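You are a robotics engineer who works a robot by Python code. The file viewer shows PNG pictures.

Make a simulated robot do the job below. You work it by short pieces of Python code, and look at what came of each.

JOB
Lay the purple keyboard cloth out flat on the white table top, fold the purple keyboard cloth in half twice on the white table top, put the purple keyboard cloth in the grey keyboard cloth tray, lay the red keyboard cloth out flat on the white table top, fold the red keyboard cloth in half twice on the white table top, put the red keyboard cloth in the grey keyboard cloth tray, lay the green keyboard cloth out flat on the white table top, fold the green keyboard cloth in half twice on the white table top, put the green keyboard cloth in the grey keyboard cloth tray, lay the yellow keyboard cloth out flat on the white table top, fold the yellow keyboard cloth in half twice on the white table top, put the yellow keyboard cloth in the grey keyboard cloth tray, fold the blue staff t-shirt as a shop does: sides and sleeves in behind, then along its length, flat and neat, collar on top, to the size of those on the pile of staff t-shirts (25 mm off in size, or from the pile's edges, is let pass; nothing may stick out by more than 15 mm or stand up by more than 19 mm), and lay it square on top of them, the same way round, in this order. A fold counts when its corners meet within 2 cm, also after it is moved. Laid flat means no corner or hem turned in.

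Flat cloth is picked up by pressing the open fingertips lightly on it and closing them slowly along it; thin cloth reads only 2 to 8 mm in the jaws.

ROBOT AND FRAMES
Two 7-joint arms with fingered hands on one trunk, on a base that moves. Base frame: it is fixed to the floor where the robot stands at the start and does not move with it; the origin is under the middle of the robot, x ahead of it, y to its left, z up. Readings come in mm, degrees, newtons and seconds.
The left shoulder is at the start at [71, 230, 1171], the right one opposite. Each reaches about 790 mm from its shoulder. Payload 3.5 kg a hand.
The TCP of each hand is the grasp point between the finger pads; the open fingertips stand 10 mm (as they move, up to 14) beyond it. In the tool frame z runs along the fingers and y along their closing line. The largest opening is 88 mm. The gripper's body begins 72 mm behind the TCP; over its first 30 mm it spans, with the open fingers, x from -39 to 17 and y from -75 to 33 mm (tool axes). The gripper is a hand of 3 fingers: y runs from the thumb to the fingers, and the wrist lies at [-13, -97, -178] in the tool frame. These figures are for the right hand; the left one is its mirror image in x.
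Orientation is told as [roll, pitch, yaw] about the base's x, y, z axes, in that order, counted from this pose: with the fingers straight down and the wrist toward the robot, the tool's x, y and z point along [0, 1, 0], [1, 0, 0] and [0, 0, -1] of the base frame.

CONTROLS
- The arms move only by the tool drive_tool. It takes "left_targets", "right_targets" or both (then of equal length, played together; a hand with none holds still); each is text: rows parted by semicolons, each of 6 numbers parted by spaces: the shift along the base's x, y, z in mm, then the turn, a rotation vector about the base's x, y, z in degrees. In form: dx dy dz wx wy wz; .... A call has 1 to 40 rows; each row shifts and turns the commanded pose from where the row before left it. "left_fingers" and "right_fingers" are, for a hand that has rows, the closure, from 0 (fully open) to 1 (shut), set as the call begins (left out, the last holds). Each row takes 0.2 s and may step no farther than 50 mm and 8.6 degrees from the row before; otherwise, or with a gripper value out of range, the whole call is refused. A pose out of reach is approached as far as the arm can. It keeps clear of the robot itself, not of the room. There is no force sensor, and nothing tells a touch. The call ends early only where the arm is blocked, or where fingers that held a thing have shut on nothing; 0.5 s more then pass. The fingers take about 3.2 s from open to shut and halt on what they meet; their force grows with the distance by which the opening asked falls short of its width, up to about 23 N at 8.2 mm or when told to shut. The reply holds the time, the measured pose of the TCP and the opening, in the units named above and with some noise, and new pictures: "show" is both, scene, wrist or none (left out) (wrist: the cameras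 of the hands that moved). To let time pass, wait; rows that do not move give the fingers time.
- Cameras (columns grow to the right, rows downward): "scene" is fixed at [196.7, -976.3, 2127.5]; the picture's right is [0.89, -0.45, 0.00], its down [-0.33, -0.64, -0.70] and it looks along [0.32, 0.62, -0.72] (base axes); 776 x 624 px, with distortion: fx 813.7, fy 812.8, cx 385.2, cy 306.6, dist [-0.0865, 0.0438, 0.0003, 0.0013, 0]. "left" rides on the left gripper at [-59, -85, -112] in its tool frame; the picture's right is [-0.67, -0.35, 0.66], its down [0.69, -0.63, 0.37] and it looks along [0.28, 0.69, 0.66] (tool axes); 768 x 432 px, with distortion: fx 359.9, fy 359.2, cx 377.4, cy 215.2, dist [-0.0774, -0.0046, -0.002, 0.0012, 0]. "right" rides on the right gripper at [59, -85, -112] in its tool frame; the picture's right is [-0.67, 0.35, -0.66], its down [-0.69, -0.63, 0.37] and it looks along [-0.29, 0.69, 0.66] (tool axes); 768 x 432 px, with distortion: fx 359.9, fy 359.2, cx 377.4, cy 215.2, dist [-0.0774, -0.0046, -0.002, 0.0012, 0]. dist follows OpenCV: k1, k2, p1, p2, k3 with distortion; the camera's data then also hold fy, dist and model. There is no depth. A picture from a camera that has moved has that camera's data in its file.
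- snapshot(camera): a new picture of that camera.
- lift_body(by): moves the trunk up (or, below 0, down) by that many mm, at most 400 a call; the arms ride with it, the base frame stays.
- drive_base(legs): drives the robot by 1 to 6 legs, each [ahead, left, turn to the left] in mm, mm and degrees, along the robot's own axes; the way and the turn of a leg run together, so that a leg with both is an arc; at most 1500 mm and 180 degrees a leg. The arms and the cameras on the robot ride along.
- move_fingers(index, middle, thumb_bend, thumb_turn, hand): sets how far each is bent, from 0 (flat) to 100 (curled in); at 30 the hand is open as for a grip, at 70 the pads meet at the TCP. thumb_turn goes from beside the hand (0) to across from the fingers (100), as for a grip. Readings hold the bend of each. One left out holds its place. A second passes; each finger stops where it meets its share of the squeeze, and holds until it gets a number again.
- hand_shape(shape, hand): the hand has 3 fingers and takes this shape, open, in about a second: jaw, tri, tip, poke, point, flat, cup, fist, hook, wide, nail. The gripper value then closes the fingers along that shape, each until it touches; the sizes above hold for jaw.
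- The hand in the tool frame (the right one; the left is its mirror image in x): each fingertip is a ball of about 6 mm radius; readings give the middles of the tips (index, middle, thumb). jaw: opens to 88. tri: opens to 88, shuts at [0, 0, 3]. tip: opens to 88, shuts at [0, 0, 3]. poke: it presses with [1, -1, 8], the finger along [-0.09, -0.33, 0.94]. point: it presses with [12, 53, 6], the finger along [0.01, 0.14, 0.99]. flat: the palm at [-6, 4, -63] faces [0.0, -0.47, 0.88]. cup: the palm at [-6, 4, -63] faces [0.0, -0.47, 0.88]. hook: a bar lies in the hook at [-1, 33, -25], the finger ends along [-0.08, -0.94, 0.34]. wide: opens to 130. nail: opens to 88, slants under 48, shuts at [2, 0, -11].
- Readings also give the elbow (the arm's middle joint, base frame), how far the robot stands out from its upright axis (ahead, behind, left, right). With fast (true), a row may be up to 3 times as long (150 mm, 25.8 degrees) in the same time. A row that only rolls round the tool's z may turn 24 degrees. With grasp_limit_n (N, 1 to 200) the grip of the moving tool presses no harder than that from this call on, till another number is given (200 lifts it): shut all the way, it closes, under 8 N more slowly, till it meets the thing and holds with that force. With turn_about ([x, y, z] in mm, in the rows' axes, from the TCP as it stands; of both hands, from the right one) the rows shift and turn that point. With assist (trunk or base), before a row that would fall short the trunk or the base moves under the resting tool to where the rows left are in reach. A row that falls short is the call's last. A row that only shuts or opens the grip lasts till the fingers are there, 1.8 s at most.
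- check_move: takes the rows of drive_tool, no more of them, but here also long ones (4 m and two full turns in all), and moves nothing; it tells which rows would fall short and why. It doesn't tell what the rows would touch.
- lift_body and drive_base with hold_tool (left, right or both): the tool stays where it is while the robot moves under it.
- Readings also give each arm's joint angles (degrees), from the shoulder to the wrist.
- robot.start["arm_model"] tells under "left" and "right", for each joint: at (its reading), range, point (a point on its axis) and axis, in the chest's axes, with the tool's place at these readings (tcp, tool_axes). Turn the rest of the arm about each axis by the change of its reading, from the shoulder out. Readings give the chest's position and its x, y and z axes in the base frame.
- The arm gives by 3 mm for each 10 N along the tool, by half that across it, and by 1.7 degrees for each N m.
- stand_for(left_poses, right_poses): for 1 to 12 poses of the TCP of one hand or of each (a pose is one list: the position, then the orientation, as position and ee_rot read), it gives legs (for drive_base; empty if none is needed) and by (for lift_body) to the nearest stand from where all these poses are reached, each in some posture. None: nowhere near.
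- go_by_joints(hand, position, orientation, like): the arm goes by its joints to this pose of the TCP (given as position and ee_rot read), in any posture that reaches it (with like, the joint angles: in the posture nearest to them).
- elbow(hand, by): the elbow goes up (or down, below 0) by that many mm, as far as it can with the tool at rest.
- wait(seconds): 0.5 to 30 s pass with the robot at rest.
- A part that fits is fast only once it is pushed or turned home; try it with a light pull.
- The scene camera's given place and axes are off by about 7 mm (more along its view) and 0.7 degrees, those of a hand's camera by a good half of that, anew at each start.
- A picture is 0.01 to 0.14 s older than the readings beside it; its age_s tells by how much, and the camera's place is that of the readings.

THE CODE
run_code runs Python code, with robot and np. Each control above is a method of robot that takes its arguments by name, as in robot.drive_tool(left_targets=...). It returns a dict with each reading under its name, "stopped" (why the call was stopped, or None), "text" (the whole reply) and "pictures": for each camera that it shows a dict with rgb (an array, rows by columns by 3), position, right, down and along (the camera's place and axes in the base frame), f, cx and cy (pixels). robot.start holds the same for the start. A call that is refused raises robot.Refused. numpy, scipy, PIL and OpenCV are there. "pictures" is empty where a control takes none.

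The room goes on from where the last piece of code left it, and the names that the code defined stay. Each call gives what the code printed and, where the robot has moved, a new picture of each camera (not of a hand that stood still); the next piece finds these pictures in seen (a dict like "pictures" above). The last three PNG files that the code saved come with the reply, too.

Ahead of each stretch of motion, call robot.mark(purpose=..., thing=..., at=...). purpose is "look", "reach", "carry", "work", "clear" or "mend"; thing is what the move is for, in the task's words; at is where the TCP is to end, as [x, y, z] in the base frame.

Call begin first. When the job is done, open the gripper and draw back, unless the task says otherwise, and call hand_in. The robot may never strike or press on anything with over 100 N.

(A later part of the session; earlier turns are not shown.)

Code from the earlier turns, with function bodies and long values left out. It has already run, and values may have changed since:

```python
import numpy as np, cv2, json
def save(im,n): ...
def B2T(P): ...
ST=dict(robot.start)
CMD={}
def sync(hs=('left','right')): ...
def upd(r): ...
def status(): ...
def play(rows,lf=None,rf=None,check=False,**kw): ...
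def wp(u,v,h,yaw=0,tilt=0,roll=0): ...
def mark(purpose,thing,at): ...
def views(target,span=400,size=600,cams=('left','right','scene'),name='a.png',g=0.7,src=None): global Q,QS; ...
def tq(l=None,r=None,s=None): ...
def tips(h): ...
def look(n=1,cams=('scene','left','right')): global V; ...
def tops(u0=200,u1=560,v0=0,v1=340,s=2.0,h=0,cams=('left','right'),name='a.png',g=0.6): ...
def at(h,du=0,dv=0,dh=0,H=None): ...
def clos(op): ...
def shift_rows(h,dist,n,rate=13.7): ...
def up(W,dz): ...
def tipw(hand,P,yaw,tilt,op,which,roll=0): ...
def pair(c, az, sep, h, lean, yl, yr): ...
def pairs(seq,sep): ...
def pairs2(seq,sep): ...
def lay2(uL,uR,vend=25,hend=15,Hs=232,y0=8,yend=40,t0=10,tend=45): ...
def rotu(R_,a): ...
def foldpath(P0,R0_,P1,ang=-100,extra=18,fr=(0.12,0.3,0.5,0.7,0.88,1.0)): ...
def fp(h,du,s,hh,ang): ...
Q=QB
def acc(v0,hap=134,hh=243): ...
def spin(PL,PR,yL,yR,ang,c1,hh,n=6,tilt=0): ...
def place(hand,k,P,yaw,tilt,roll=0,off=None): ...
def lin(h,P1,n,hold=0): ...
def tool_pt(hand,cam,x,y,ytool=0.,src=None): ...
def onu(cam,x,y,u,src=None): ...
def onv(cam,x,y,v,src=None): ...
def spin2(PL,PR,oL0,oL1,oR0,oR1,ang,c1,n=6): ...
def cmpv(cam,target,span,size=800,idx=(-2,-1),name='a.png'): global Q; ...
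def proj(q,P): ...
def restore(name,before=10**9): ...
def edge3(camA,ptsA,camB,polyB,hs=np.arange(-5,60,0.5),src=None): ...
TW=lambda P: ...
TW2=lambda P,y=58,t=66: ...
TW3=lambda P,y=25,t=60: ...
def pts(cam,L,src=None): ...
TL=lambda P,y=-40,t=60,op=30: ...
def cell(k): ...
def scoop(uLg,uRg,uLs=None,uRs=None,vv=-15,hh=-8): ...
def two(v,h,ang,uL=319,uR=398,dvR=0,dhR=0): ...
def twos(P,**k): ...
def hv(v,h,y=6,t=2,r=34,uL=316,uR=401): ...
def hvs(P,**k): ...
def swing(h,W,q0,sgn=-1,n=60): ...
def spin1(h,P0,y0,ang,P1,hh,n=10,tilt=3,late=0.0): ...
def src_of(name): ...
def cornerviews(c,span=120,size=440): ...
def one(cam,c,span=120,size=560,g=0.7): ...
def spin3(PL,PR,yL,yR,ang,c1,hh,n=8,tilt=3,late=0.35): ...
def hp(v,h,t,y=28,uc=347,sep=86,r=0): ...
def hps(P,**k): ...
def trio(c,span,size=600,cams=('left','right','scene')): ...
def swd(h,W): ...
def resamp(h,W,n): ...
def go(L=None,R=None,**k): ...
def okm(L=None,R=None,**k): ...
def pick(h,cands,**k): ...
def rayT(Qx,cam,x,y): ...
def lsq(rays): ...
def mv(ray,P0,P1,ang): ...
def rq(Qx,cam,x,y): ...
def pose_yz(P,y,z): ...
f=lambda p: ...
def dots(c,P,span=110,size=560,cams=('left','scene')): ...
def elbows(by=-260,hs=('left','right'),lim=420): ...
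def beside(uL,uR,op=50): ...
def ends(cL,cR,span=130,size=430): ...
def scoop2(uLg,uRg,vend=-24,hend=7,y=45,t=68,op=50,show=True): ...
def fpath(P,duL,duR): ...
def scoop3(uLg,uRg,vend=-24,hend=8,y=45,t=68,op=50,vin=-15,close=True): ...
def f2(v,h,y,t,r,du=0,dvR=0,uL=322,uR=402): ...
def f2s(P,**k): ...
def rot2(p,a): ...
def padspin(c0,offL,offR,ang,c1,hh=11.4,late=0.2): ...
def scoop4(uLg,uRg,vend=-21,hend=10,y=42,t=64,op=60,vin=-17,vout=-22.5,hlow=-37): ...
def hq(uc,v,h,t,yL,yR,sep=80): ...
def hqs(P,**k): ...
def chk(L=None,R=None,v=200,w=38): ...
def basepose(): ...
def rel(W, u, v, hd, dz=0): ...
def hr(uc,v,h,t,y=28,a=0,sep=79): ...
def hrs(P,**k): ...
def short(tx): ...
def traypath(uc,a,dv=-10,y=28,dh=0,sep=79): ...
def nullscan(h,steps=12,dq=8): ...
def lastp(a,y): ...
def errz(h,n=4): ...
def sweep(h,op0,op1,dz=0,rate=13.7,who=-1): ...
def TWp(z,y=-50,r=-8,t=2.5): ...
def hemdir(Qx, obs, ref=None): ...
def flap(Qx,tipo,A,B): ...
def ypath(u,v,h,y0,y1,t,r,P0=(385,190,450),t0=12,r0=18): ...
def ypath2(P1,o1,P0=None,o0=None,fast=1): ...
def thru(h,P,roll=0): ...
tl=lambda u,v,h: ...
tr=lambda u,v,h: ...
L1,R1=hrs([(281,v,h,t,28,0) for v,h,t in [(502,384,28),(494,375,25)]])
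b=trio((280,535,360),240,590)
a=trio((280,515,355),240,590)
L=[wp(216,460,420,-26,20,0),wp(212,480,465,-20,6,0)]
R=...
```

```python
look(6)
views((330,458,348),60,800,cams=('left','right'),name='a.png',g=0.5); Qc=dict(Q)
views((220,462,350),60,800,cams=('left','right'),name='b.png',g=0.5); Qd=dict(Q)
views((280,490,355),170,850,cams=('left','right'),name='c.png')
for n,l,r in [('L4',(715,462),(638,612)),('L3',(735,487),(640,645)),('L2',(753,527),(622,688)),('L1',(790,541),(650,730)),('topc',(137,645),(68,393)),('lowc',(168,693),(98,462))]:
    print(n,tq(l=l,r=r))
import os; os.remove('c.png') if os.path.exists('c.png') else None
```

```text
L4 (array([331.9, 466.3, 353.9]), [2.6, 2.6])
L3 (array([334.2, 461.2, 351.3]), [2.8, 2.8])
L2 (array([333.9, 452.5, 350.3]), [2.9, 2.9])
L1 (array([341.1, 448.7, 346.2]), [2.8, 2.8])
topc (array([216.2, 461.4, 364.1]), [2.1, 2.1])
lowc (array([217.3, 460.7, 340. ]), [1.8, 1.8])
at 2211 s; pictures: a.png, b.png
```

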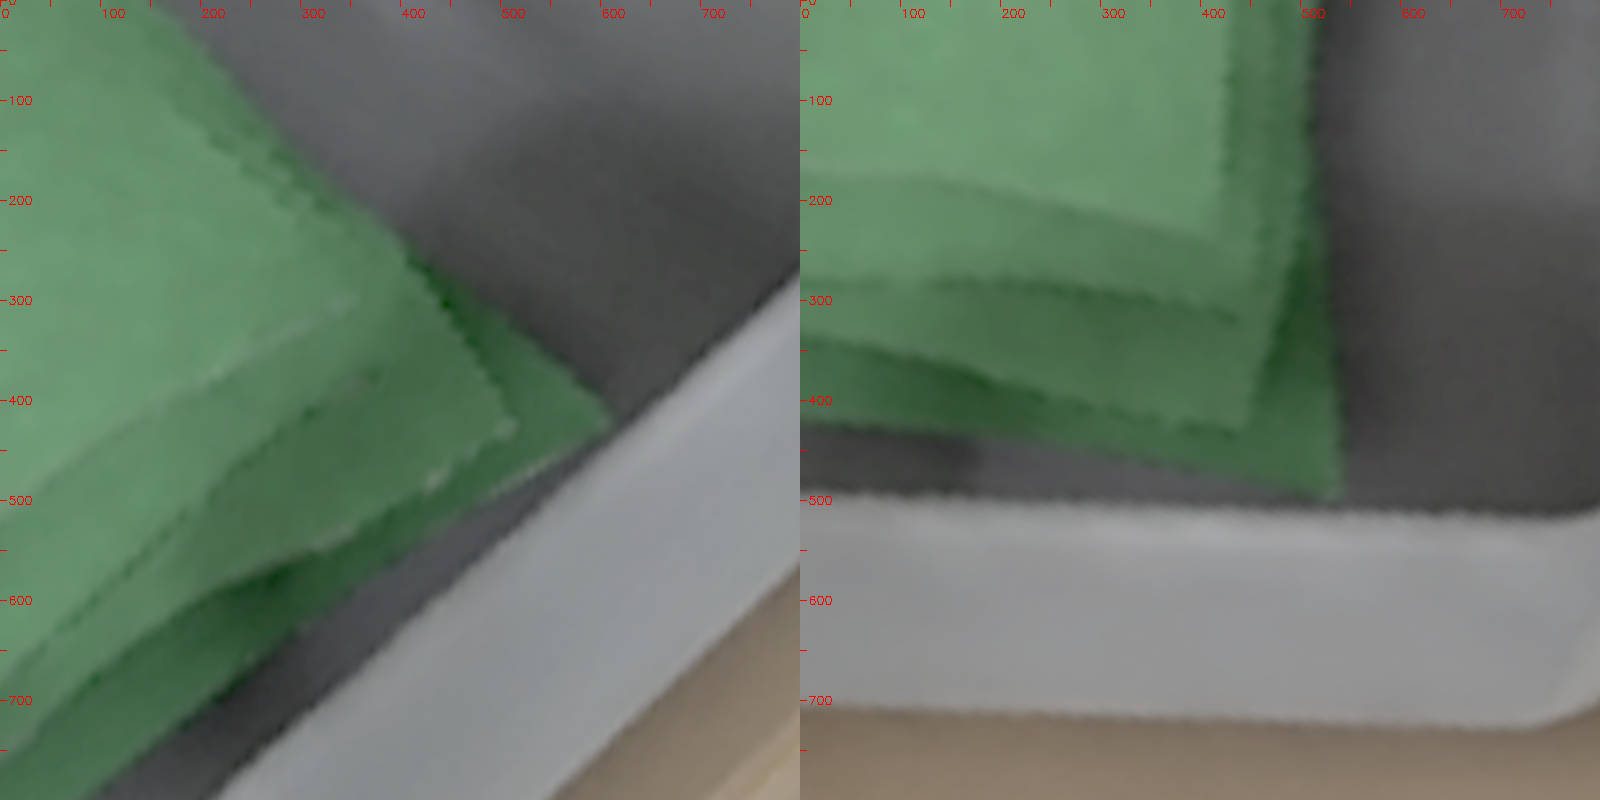

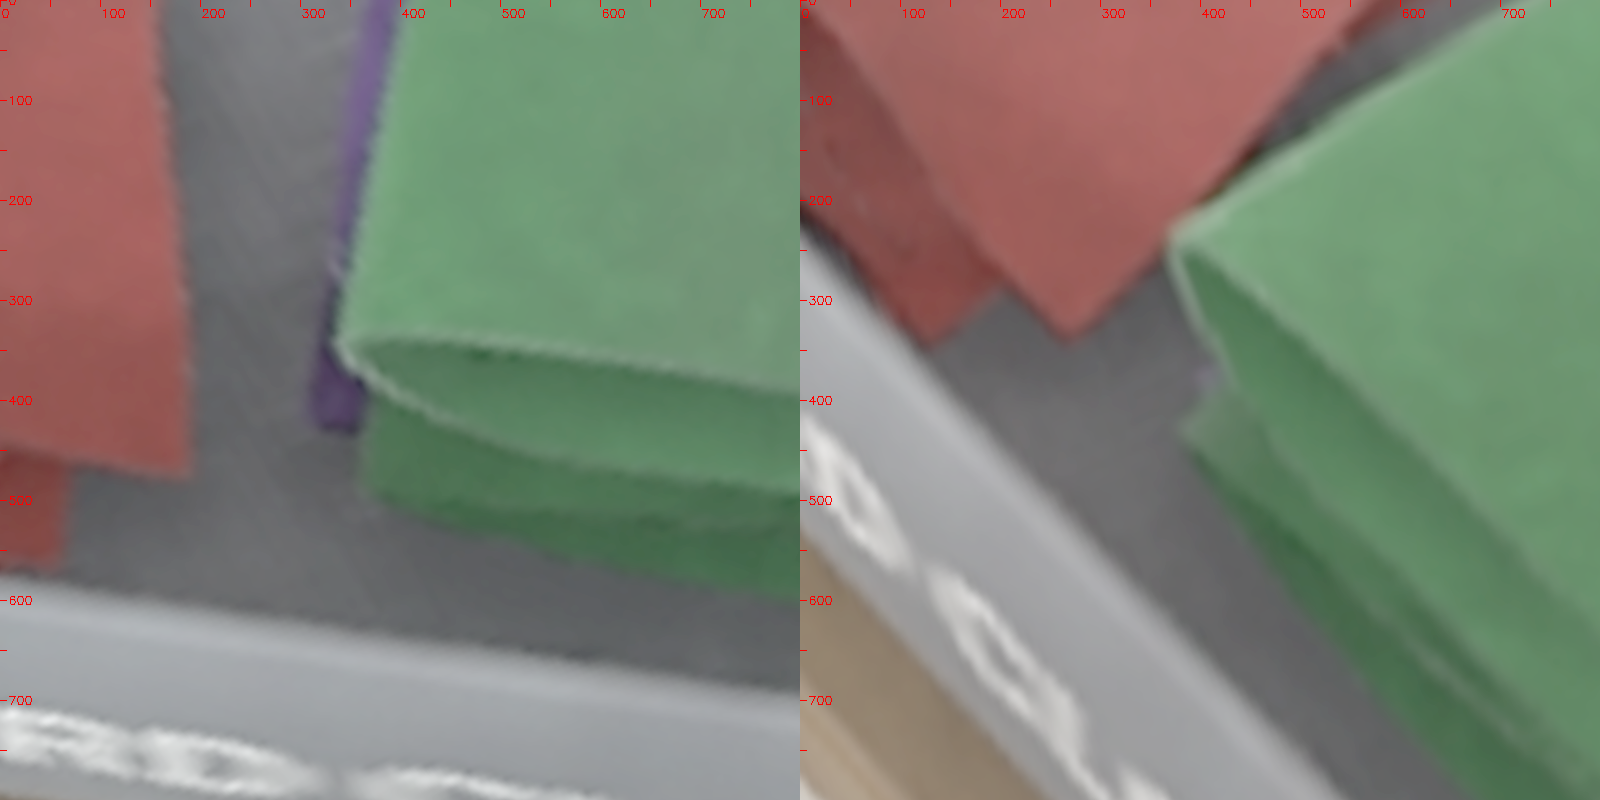

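```python
sync(); mark('mend','green keyboard cloth',(311,470,348))
def TWp(z,y=48,r=2,t=7,u=326.5,v=456): return tipw('right',(u,v,z),y,t,30,'thumb',r)
R=pick('R',[[TWp(410,36,0,7,326,462),TWp(375,y,2),TWp(353,y,2),TWp(343,y,2)] for y in (48,45,42,52)],v=100)
go(R=R[:3],rf=clos(30),v=90); print(tips('right'),errz('right'))
look(2); a=np.hstack([one(c,(315,468,346),110,700,0.55)[100:620] for c in ('left','right')])
go(R=R[3],v=20,hold=2); print(tips('right'),errz('right'),ST['right_bend']); status()
look(3); b=np.hstack([one(c,(315,468,346),110,700,0.55)[100:620] for c in ('left','right')]); save(np.vstack([a,b]),'a.png')
```

```text
[[293.1 480.  356.7]
 [301.8 490.1 355.8]
 [326.6 455.6 350.9]] [ 0.7 -0.7 -0.6]
[[292.1 480.2 348.2]
 [301.5 490.1 349.3]
 [326.4 455.7 344.2]] [ 0.5 -0.6  2.8] [56.0, 56.0, 57.0, 100.0]
left T [212.7 479.4 465.1] ytr [-20.    6.3   0.2] open 32.2 err [ 0.5 -0.3  0.1] elbow [ 16.3 161.7 499. ] q [101.  40. -49.  59.  98. -93.  47.]
right T [311.3 469.6 349.8] ytr [48.3  7.2  2. ] open 28.3 err [ 0.5 -0.6  2.8] elbow [552.5 176.7 402. ] q [ 87.  19. -29.  52.  89. -88.  16.]
t 2214.4 base [ 324.7 -183.9] -0.1 chest [ 322.3 -180.9  410.8] bow 5.6 [-266.0, 188.0] stopped None
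at 2215 s; pictures: scene, right, a.png
```

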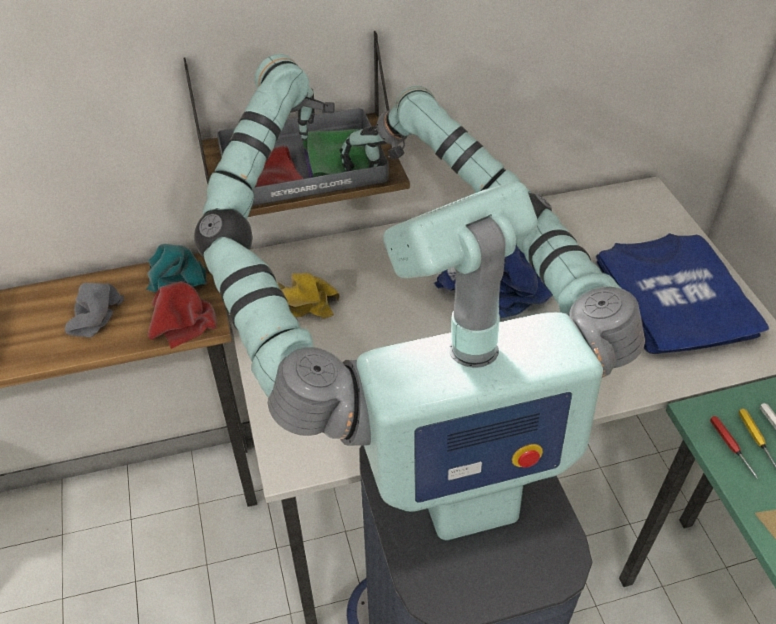

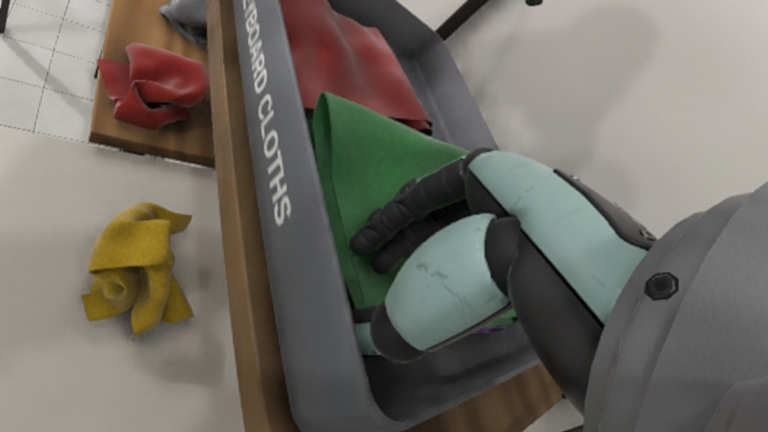

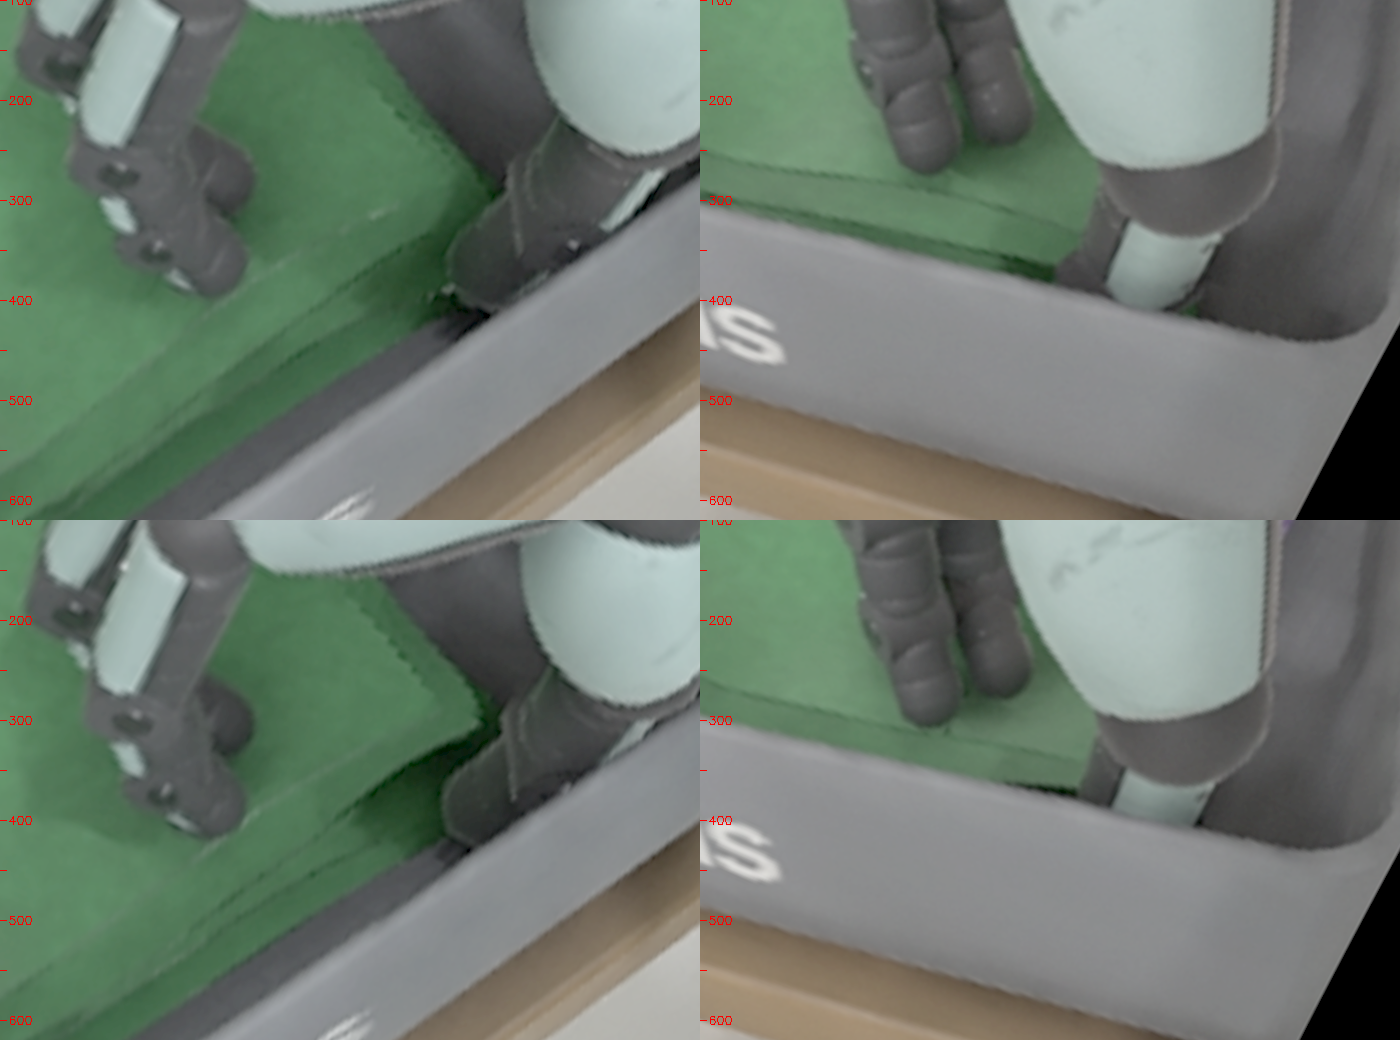

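```python
play({'right':lin('right',B2T(CMD['right'][0])+np.array([0,0,1.2]),1,1)}); print(tips('right'),errz('right'))
upd(robot.move_fingers(index=65,middle=65,thumb_bend=57,hand='right')); print(tips('right'),errz('right'),ST['right_bend'])
look(2); a=np.hstack([one(c,(315,468,346),110,700,0.55)[100:620] for c in ('left','right')]); save(a,'b.png')
play({'right':lin('right',(*B2T(CMD['right'][0])[:2],378),4)})
go(R=[wp(322,474,415,38,6,0),wp(347,486,462,24,5,0)],v=100,hold=2)
look(6); status()
views((280,490,355),170,850,cams=('left','right'),name='c.png',g=0.55); Qc=dict(Q)
views((330,458,348),60,800,cams=('left','right'),name='a.png',g=0.5)
```

```text
[[292.5 480.  349. ]
 [301.9 490.3 349.2]
 [327.2 454.9 344.1]] [ 0.7 -0.5  1.5]
[[297.9 474.  348.6]
 [305.4 485.9 348.6]
 [326.2 456.  346.4]] [-0.7 -0.6  2.8] [63.0, 63.0, 56.0, 100.0]
left T [212.4 479.8 465.1] ytr [-20.    6.3   0.1] open 32.2 err [0.2 0.  0.1] elbow [ 16.3 161.7 499. ] q [101.  40. -49.  59.  98. -93.  47.]
right T [347.8 485.4 461.4] ytr [24.1  4.9 -0.1] open 19.2 err [ 0.8 -0.6 -0.6] elbow [536.3 171.3 490. ] q [103.  21. -32.  43.  84. -98.  41.]
t 2220.4 base [ 324.7 -183.9] -0.1 chest [ 322.  -180.4  410.7] bow 5.7 [-266.0, 188.0] stopped None
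at 2220 s; pictures: scene, right, b.png, c.png, a.png
```

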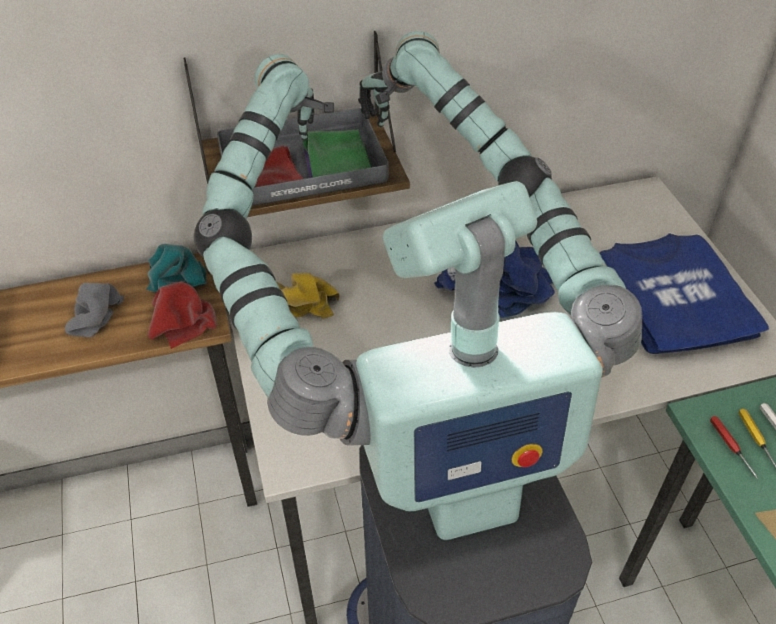

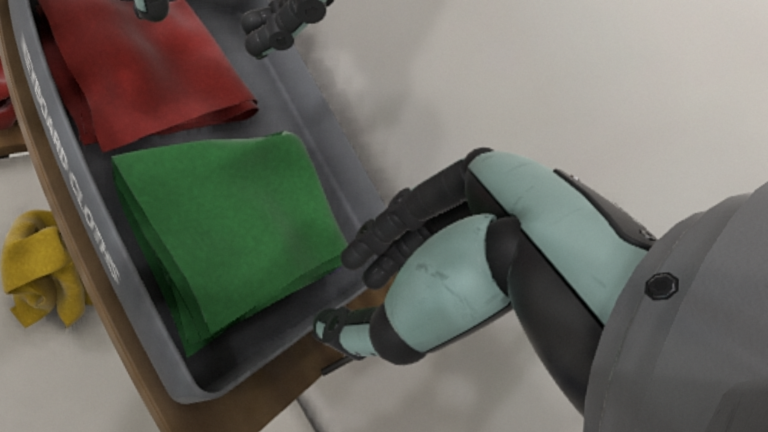

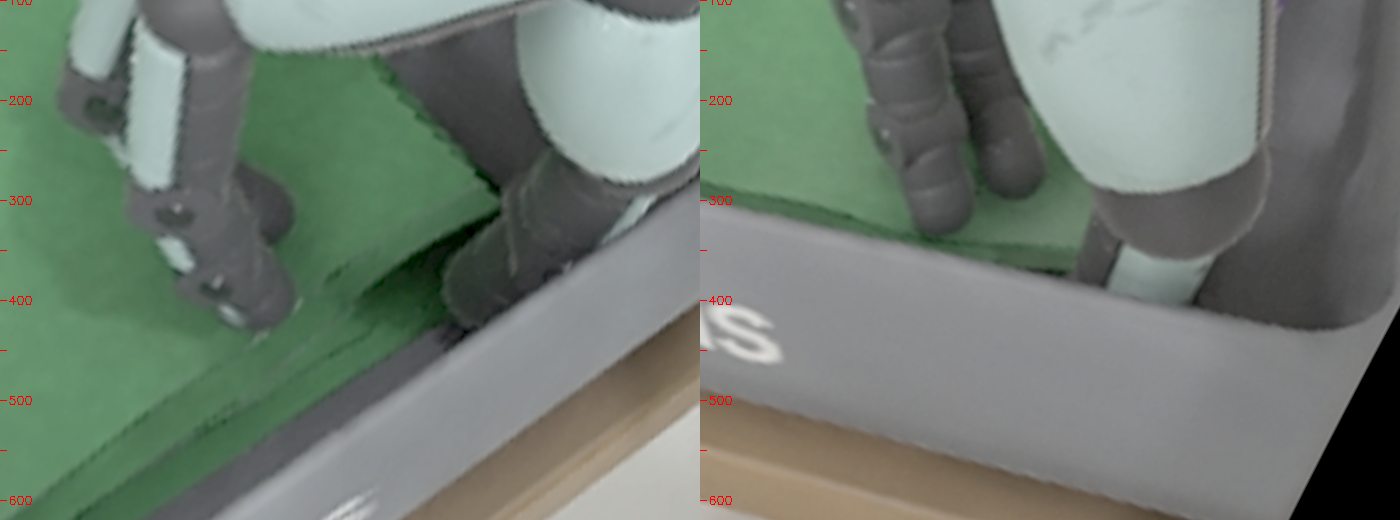

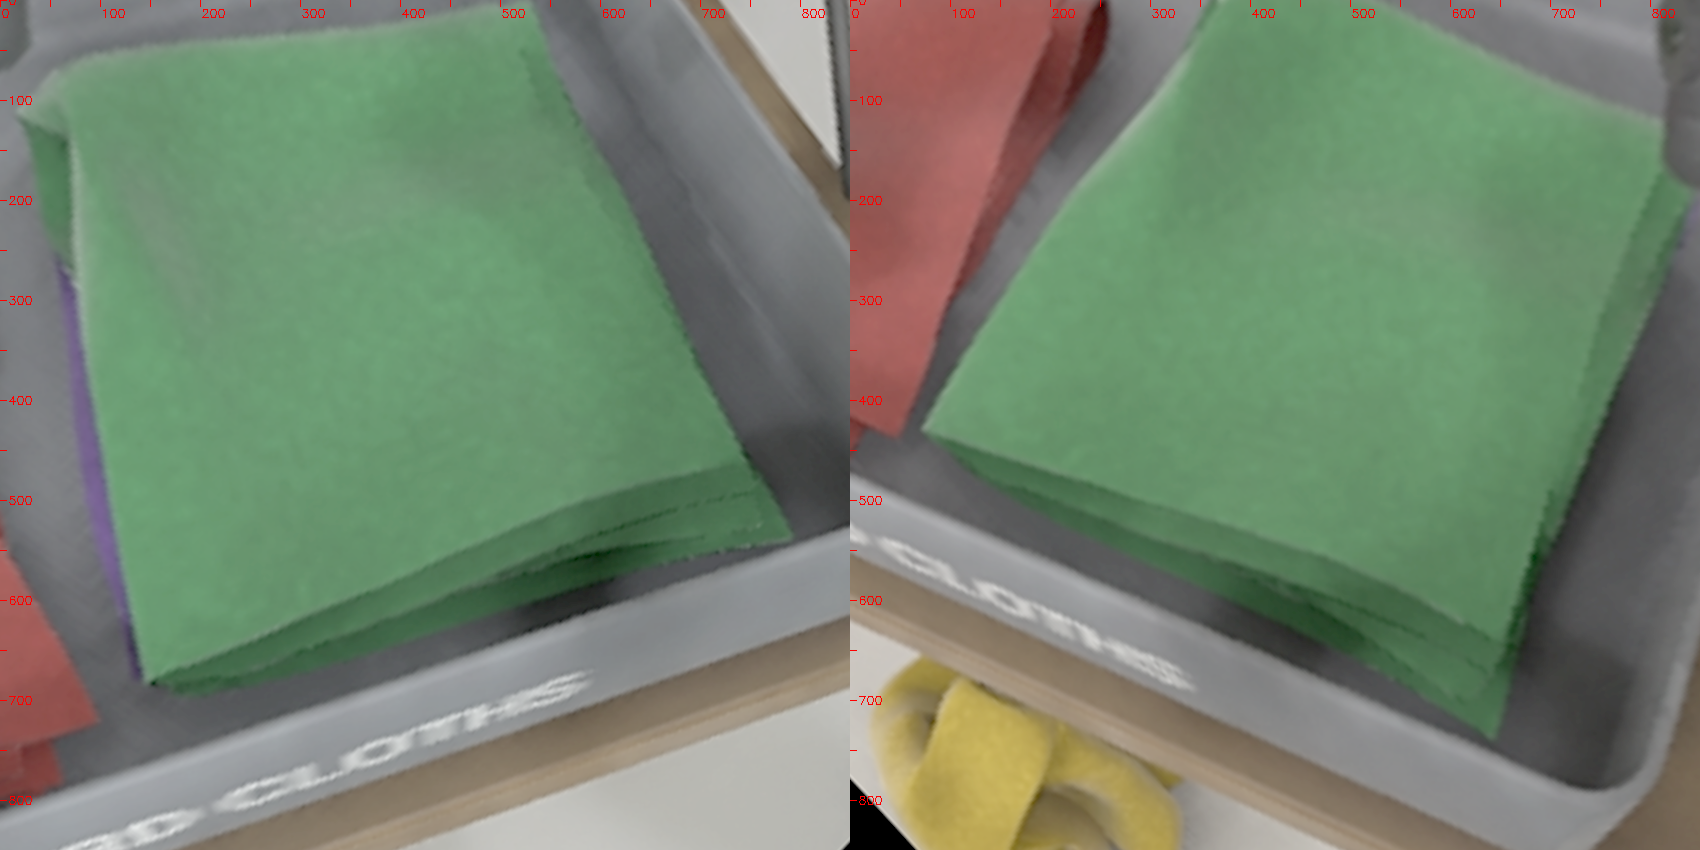

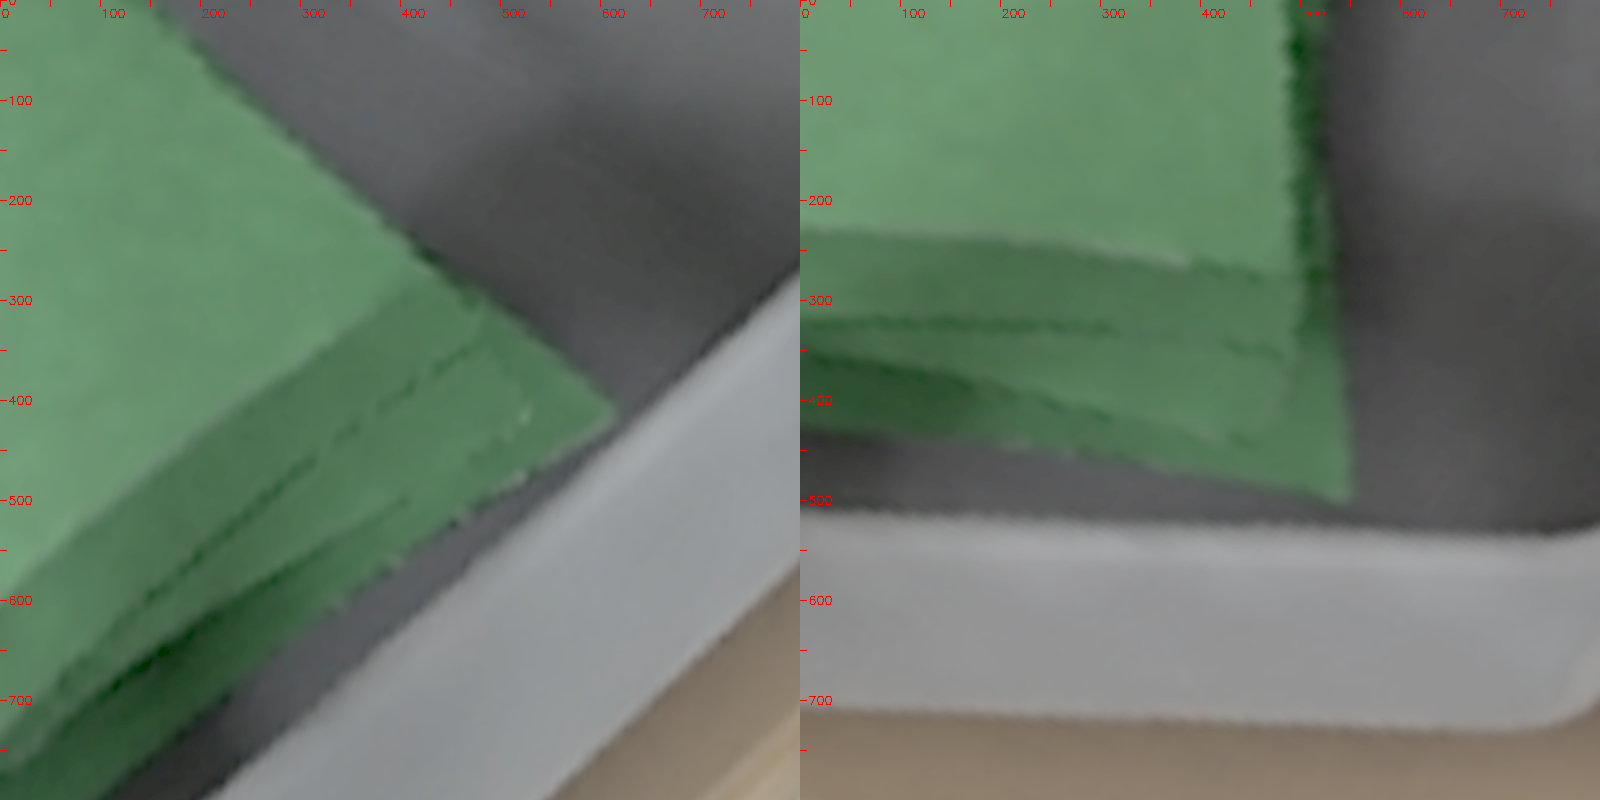

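```python
P={n:tq(l=l,r=r)[0] for n,l,r in [('L4',(435,268),(495,283)),('L3',(490,332),(495,360)),('L2',(535,412),(472,445)),('L1',(617,412),(552,503))]}
print(P); print(np.linalg.norm(P['L4']-P['L1']))
```

```text
{'L4': array([336.8, 462.7, 355.8]), 'L3': array([337. , 457.5, 352.9]), 'L2': array([335.6, 451.5, 350.2]), 'L1': array([341.7, 448.6, 346.3])}
17.662632107262276
at 2220 s; pictures: none, as the robot has not moved
```

```python
sync(); mark('reach','yellow keyboard cloth',(225,395,20))
L=pick('L',[[wp(200,400,462,-22,8,0),wp(170,320,440,-25,12,0),wp(130,300,300,-25,14,0),wp(100,335,150,y,14,0)] for y in (-22,-28)],v=200)
R=pick('R',[[wp(350,400,462,28,8,0),wp(355,320,440,35,12,0),wp(345,300,300,42,14,0),wp(325,370,140,y,14,0)] for y in (50,45,40)],v=200)
go(L=L,R=R,v=200,lf=clos(34),rf=clos(34))
look(5); status()
views((185,450,20),230,880,cams=('left','right'),name='a.png',g=0.7); Qa=dict(Q)
tops(60,320,330,580,3,15,cams=['scene'],name='b.png',g=0.8)
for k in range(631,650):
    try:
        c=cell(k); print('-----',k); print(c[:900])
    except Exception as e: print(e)
```

```text
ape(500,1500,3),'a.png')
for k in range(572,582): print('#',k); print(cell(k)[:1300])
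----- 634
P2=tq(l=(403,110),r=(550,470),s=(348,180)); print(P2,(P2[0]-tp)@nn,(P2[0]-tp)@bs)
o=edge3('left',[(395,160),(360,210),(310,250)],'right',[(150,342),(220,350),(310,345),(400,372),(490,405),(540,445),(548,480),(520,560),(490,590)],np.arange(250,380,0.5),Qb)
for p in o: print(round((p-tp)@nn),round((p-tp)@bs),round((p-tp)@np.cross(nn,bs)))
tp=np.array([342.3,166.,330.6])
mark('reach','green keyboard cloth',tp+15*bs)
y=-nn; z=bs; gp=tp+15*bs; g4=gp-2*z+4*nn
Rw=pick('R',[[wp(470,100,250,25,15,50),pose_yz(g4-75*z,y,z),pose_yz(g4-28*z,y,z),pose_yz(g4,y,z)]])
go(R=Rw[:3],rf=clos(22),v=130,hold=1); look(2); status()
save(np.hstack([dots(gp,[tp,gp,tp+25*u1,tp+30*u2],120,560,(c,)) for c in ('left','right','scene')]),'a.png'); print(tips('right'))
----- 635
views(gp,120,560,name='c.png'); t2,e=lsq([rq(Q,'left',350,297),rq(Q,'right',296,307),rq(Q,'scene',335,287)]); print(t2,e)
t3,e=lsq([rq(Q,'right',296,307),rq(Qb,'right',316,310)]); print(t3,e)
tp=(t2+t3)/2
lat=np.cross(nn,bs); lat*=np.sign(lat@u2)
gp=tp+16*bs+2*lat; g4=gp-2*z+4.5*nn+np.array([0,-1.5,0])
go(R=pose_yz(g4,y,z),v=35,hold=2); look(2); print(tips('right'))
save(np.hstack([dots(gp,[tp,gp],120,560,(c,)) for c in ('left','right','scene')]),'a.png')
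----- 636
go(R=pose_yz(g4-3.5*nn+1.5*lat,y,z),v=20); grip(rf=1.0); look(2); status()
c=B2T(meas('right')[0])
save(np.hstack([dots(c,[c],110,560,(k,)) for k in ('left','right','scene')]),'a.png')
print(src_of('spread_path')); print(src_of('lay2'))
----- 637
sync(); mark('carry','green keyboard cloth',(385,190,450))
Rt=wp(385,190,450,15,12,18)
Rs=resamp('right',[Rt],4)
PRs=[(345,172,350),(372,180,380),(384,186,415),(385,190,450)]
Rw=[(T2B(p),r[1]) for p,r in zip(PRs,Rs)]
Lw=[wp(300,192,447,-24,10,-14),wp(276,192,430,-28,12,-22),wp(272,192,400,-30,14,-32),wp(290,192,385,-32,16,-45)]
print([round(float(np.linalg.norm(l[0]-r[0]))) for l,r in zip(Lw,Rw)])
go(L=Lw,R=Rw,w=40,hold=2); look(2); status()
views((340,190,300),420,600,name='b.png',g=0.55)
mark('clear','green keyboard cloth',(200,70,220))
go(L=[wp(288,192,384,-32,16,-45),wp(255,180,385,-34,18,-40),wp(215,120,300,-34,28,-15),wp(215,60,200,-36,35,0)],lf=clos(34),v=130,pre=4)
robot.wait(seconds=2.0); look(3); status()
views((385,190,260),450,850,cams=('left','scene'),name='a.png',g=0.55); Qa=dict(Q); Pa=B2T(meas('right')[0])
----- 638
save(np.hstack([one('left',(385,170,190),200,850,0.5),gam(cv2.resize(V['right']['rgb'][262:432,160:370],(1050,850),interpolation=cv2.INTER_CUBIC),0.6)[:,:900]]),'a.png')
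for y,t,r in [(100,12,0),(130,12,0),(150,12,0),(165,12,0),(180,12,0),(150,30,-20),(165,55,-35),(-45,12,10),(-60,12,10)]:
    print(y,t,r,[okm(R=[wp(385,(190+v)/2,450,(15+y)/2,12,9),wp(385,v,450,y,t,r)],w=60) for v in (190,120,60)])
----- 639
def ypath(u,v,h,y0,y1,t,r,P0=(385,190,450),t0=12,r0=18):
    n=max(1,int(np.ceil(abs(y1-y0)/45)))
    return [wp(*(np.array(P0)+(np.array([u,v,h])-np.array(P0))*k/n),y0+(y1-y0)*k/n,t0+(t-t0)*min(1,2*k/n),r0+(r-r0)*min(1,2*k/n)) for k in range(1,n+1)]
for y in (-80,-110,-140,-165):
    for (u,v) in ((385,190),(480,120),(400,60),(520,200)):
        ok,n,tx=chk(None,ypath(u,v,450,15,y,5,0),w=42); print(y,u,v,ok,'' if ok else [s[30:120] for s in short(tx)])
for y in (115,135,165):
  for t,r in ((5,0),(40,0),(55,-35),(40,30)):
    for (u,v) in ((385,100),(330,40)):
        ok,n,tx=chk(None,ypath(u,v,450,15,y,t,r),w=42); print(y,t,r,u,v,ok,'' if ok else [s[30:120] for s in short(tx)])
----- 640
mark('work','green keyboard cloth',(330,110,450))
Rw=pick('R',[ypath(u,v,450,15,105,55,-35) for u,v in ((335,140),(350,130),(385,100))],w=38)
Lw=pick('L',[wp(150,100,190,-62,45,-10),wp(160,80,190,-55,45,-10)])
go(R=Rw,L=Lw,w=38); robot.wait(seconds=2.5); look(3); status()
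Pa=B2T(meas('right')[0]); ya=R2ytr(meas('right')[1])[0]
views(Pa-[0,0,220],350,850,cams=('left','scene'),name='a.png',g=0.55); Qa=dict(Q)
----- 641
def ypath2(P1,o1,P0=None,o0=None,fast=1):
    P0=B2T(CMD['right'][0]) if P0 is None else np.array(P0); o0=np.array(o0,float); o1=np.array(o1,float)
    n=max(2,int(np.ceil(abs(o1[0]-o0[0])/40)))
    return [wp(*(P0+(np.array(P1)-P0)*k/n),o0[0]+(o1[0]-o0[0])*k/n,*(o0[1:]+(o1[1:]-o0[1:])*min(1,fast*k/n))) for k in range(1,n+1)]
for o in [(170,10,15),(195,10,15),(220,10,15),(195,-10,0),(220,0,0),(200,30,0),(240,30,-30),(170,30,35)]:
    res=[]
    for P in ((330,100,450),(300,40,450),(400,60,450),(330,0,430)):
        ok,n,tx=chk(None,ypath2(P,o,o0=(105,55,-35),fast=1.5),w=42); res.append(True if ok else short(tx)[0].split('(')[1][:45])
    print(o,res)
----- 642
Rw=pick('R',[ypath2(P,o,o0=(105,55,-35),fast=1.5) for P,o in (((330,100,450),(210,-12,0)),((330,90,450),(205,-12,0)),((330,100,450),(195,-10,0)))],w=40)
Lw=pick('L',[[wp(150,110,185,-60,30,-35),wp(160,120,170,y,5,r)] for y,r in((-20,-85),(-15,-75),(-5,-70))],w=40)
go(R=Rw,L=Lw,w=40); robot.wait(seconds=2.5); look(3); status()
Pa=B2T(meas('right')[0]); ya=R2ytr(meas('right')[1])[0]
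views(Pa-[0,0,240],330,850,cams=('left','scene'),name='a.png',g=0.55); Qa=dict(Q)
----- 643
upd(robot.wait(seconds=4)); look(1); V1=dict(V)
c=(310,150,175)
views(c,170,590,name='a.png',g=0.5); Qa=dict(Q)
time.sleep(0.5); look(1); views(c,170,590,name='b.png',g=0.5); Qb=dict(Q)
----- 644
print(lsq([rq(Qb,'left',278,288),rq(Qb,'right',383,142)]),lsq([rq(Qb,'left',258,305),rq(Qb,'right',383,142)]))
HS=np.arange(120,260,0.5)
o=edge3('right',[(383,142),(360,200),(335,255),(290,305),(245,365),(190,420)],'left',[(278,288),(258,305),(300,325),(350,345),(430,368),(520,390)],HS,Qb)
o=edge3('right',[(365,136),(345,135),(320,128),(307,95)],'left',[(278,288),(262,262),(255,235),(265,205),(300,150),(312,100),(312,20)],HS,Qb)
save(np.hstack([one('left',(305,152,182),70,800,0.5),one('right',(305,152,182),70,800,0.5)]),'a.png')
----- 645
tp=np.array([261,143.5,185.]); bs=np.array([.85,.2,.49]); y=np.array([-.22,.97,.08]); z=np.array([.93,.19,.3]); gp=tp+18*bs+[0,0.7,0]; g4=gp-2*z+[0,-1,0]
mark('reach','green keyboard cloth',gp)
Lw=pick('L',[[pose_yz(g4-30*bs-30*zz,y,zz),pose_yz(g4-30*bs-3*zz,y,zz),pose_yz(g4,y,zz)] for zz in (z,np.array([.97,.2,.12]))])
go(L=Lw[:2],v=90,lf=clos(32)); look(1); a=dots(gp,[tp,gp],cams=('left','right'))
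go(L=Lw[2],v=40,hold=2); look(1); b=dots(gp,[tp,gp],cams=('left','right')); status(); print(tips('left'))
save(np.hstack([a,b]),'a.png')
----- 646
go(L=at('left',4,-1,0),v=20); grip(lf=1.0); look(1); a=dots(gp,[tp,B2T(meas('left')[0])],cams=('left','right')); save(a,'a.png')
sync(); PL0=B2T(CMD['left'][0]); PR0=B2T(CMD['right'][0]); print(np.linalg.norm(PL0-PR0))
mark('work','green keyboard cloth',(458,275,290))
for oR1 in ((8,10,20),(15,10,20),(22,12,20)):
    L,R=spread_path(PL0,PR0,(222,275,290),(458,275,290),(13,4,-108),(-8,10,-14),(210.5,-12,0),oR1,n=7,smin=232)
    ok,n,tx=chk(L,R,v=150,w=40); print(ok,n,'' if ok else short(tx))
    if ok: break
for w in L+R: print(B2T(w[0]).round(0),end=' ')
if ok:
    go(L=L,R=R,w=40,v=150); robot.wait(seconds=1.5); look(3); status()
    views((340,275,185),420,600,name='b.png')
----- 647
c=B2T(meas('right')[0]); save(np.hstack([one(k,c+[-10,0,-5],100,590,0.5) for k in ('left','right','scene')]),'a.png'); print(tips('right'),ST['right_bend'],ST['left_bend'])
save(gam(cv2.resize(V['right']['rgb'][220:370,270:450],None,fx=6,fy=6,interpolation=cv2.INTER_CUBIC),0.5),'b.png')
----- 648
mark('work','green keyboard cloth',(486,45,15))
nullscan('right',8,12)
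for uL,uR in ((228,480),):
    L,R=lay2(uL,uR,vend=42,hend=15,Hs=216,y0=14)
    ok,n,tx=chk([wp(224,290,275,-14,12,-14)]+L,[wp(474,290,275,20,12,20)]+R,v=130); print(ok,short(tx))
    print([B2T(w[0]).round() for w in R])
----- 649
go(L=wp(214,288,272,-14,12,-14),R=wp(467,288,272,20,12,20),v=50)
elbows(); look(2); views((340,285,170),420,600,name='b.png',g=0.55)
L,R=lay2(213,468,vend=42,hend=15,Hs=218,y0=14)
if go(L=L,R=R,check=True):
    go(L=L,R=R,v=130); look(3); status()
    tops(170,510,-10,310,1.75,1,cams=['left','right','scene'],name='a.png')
at 2224 s; pictures: scene, right, left, a.png, b.png
```

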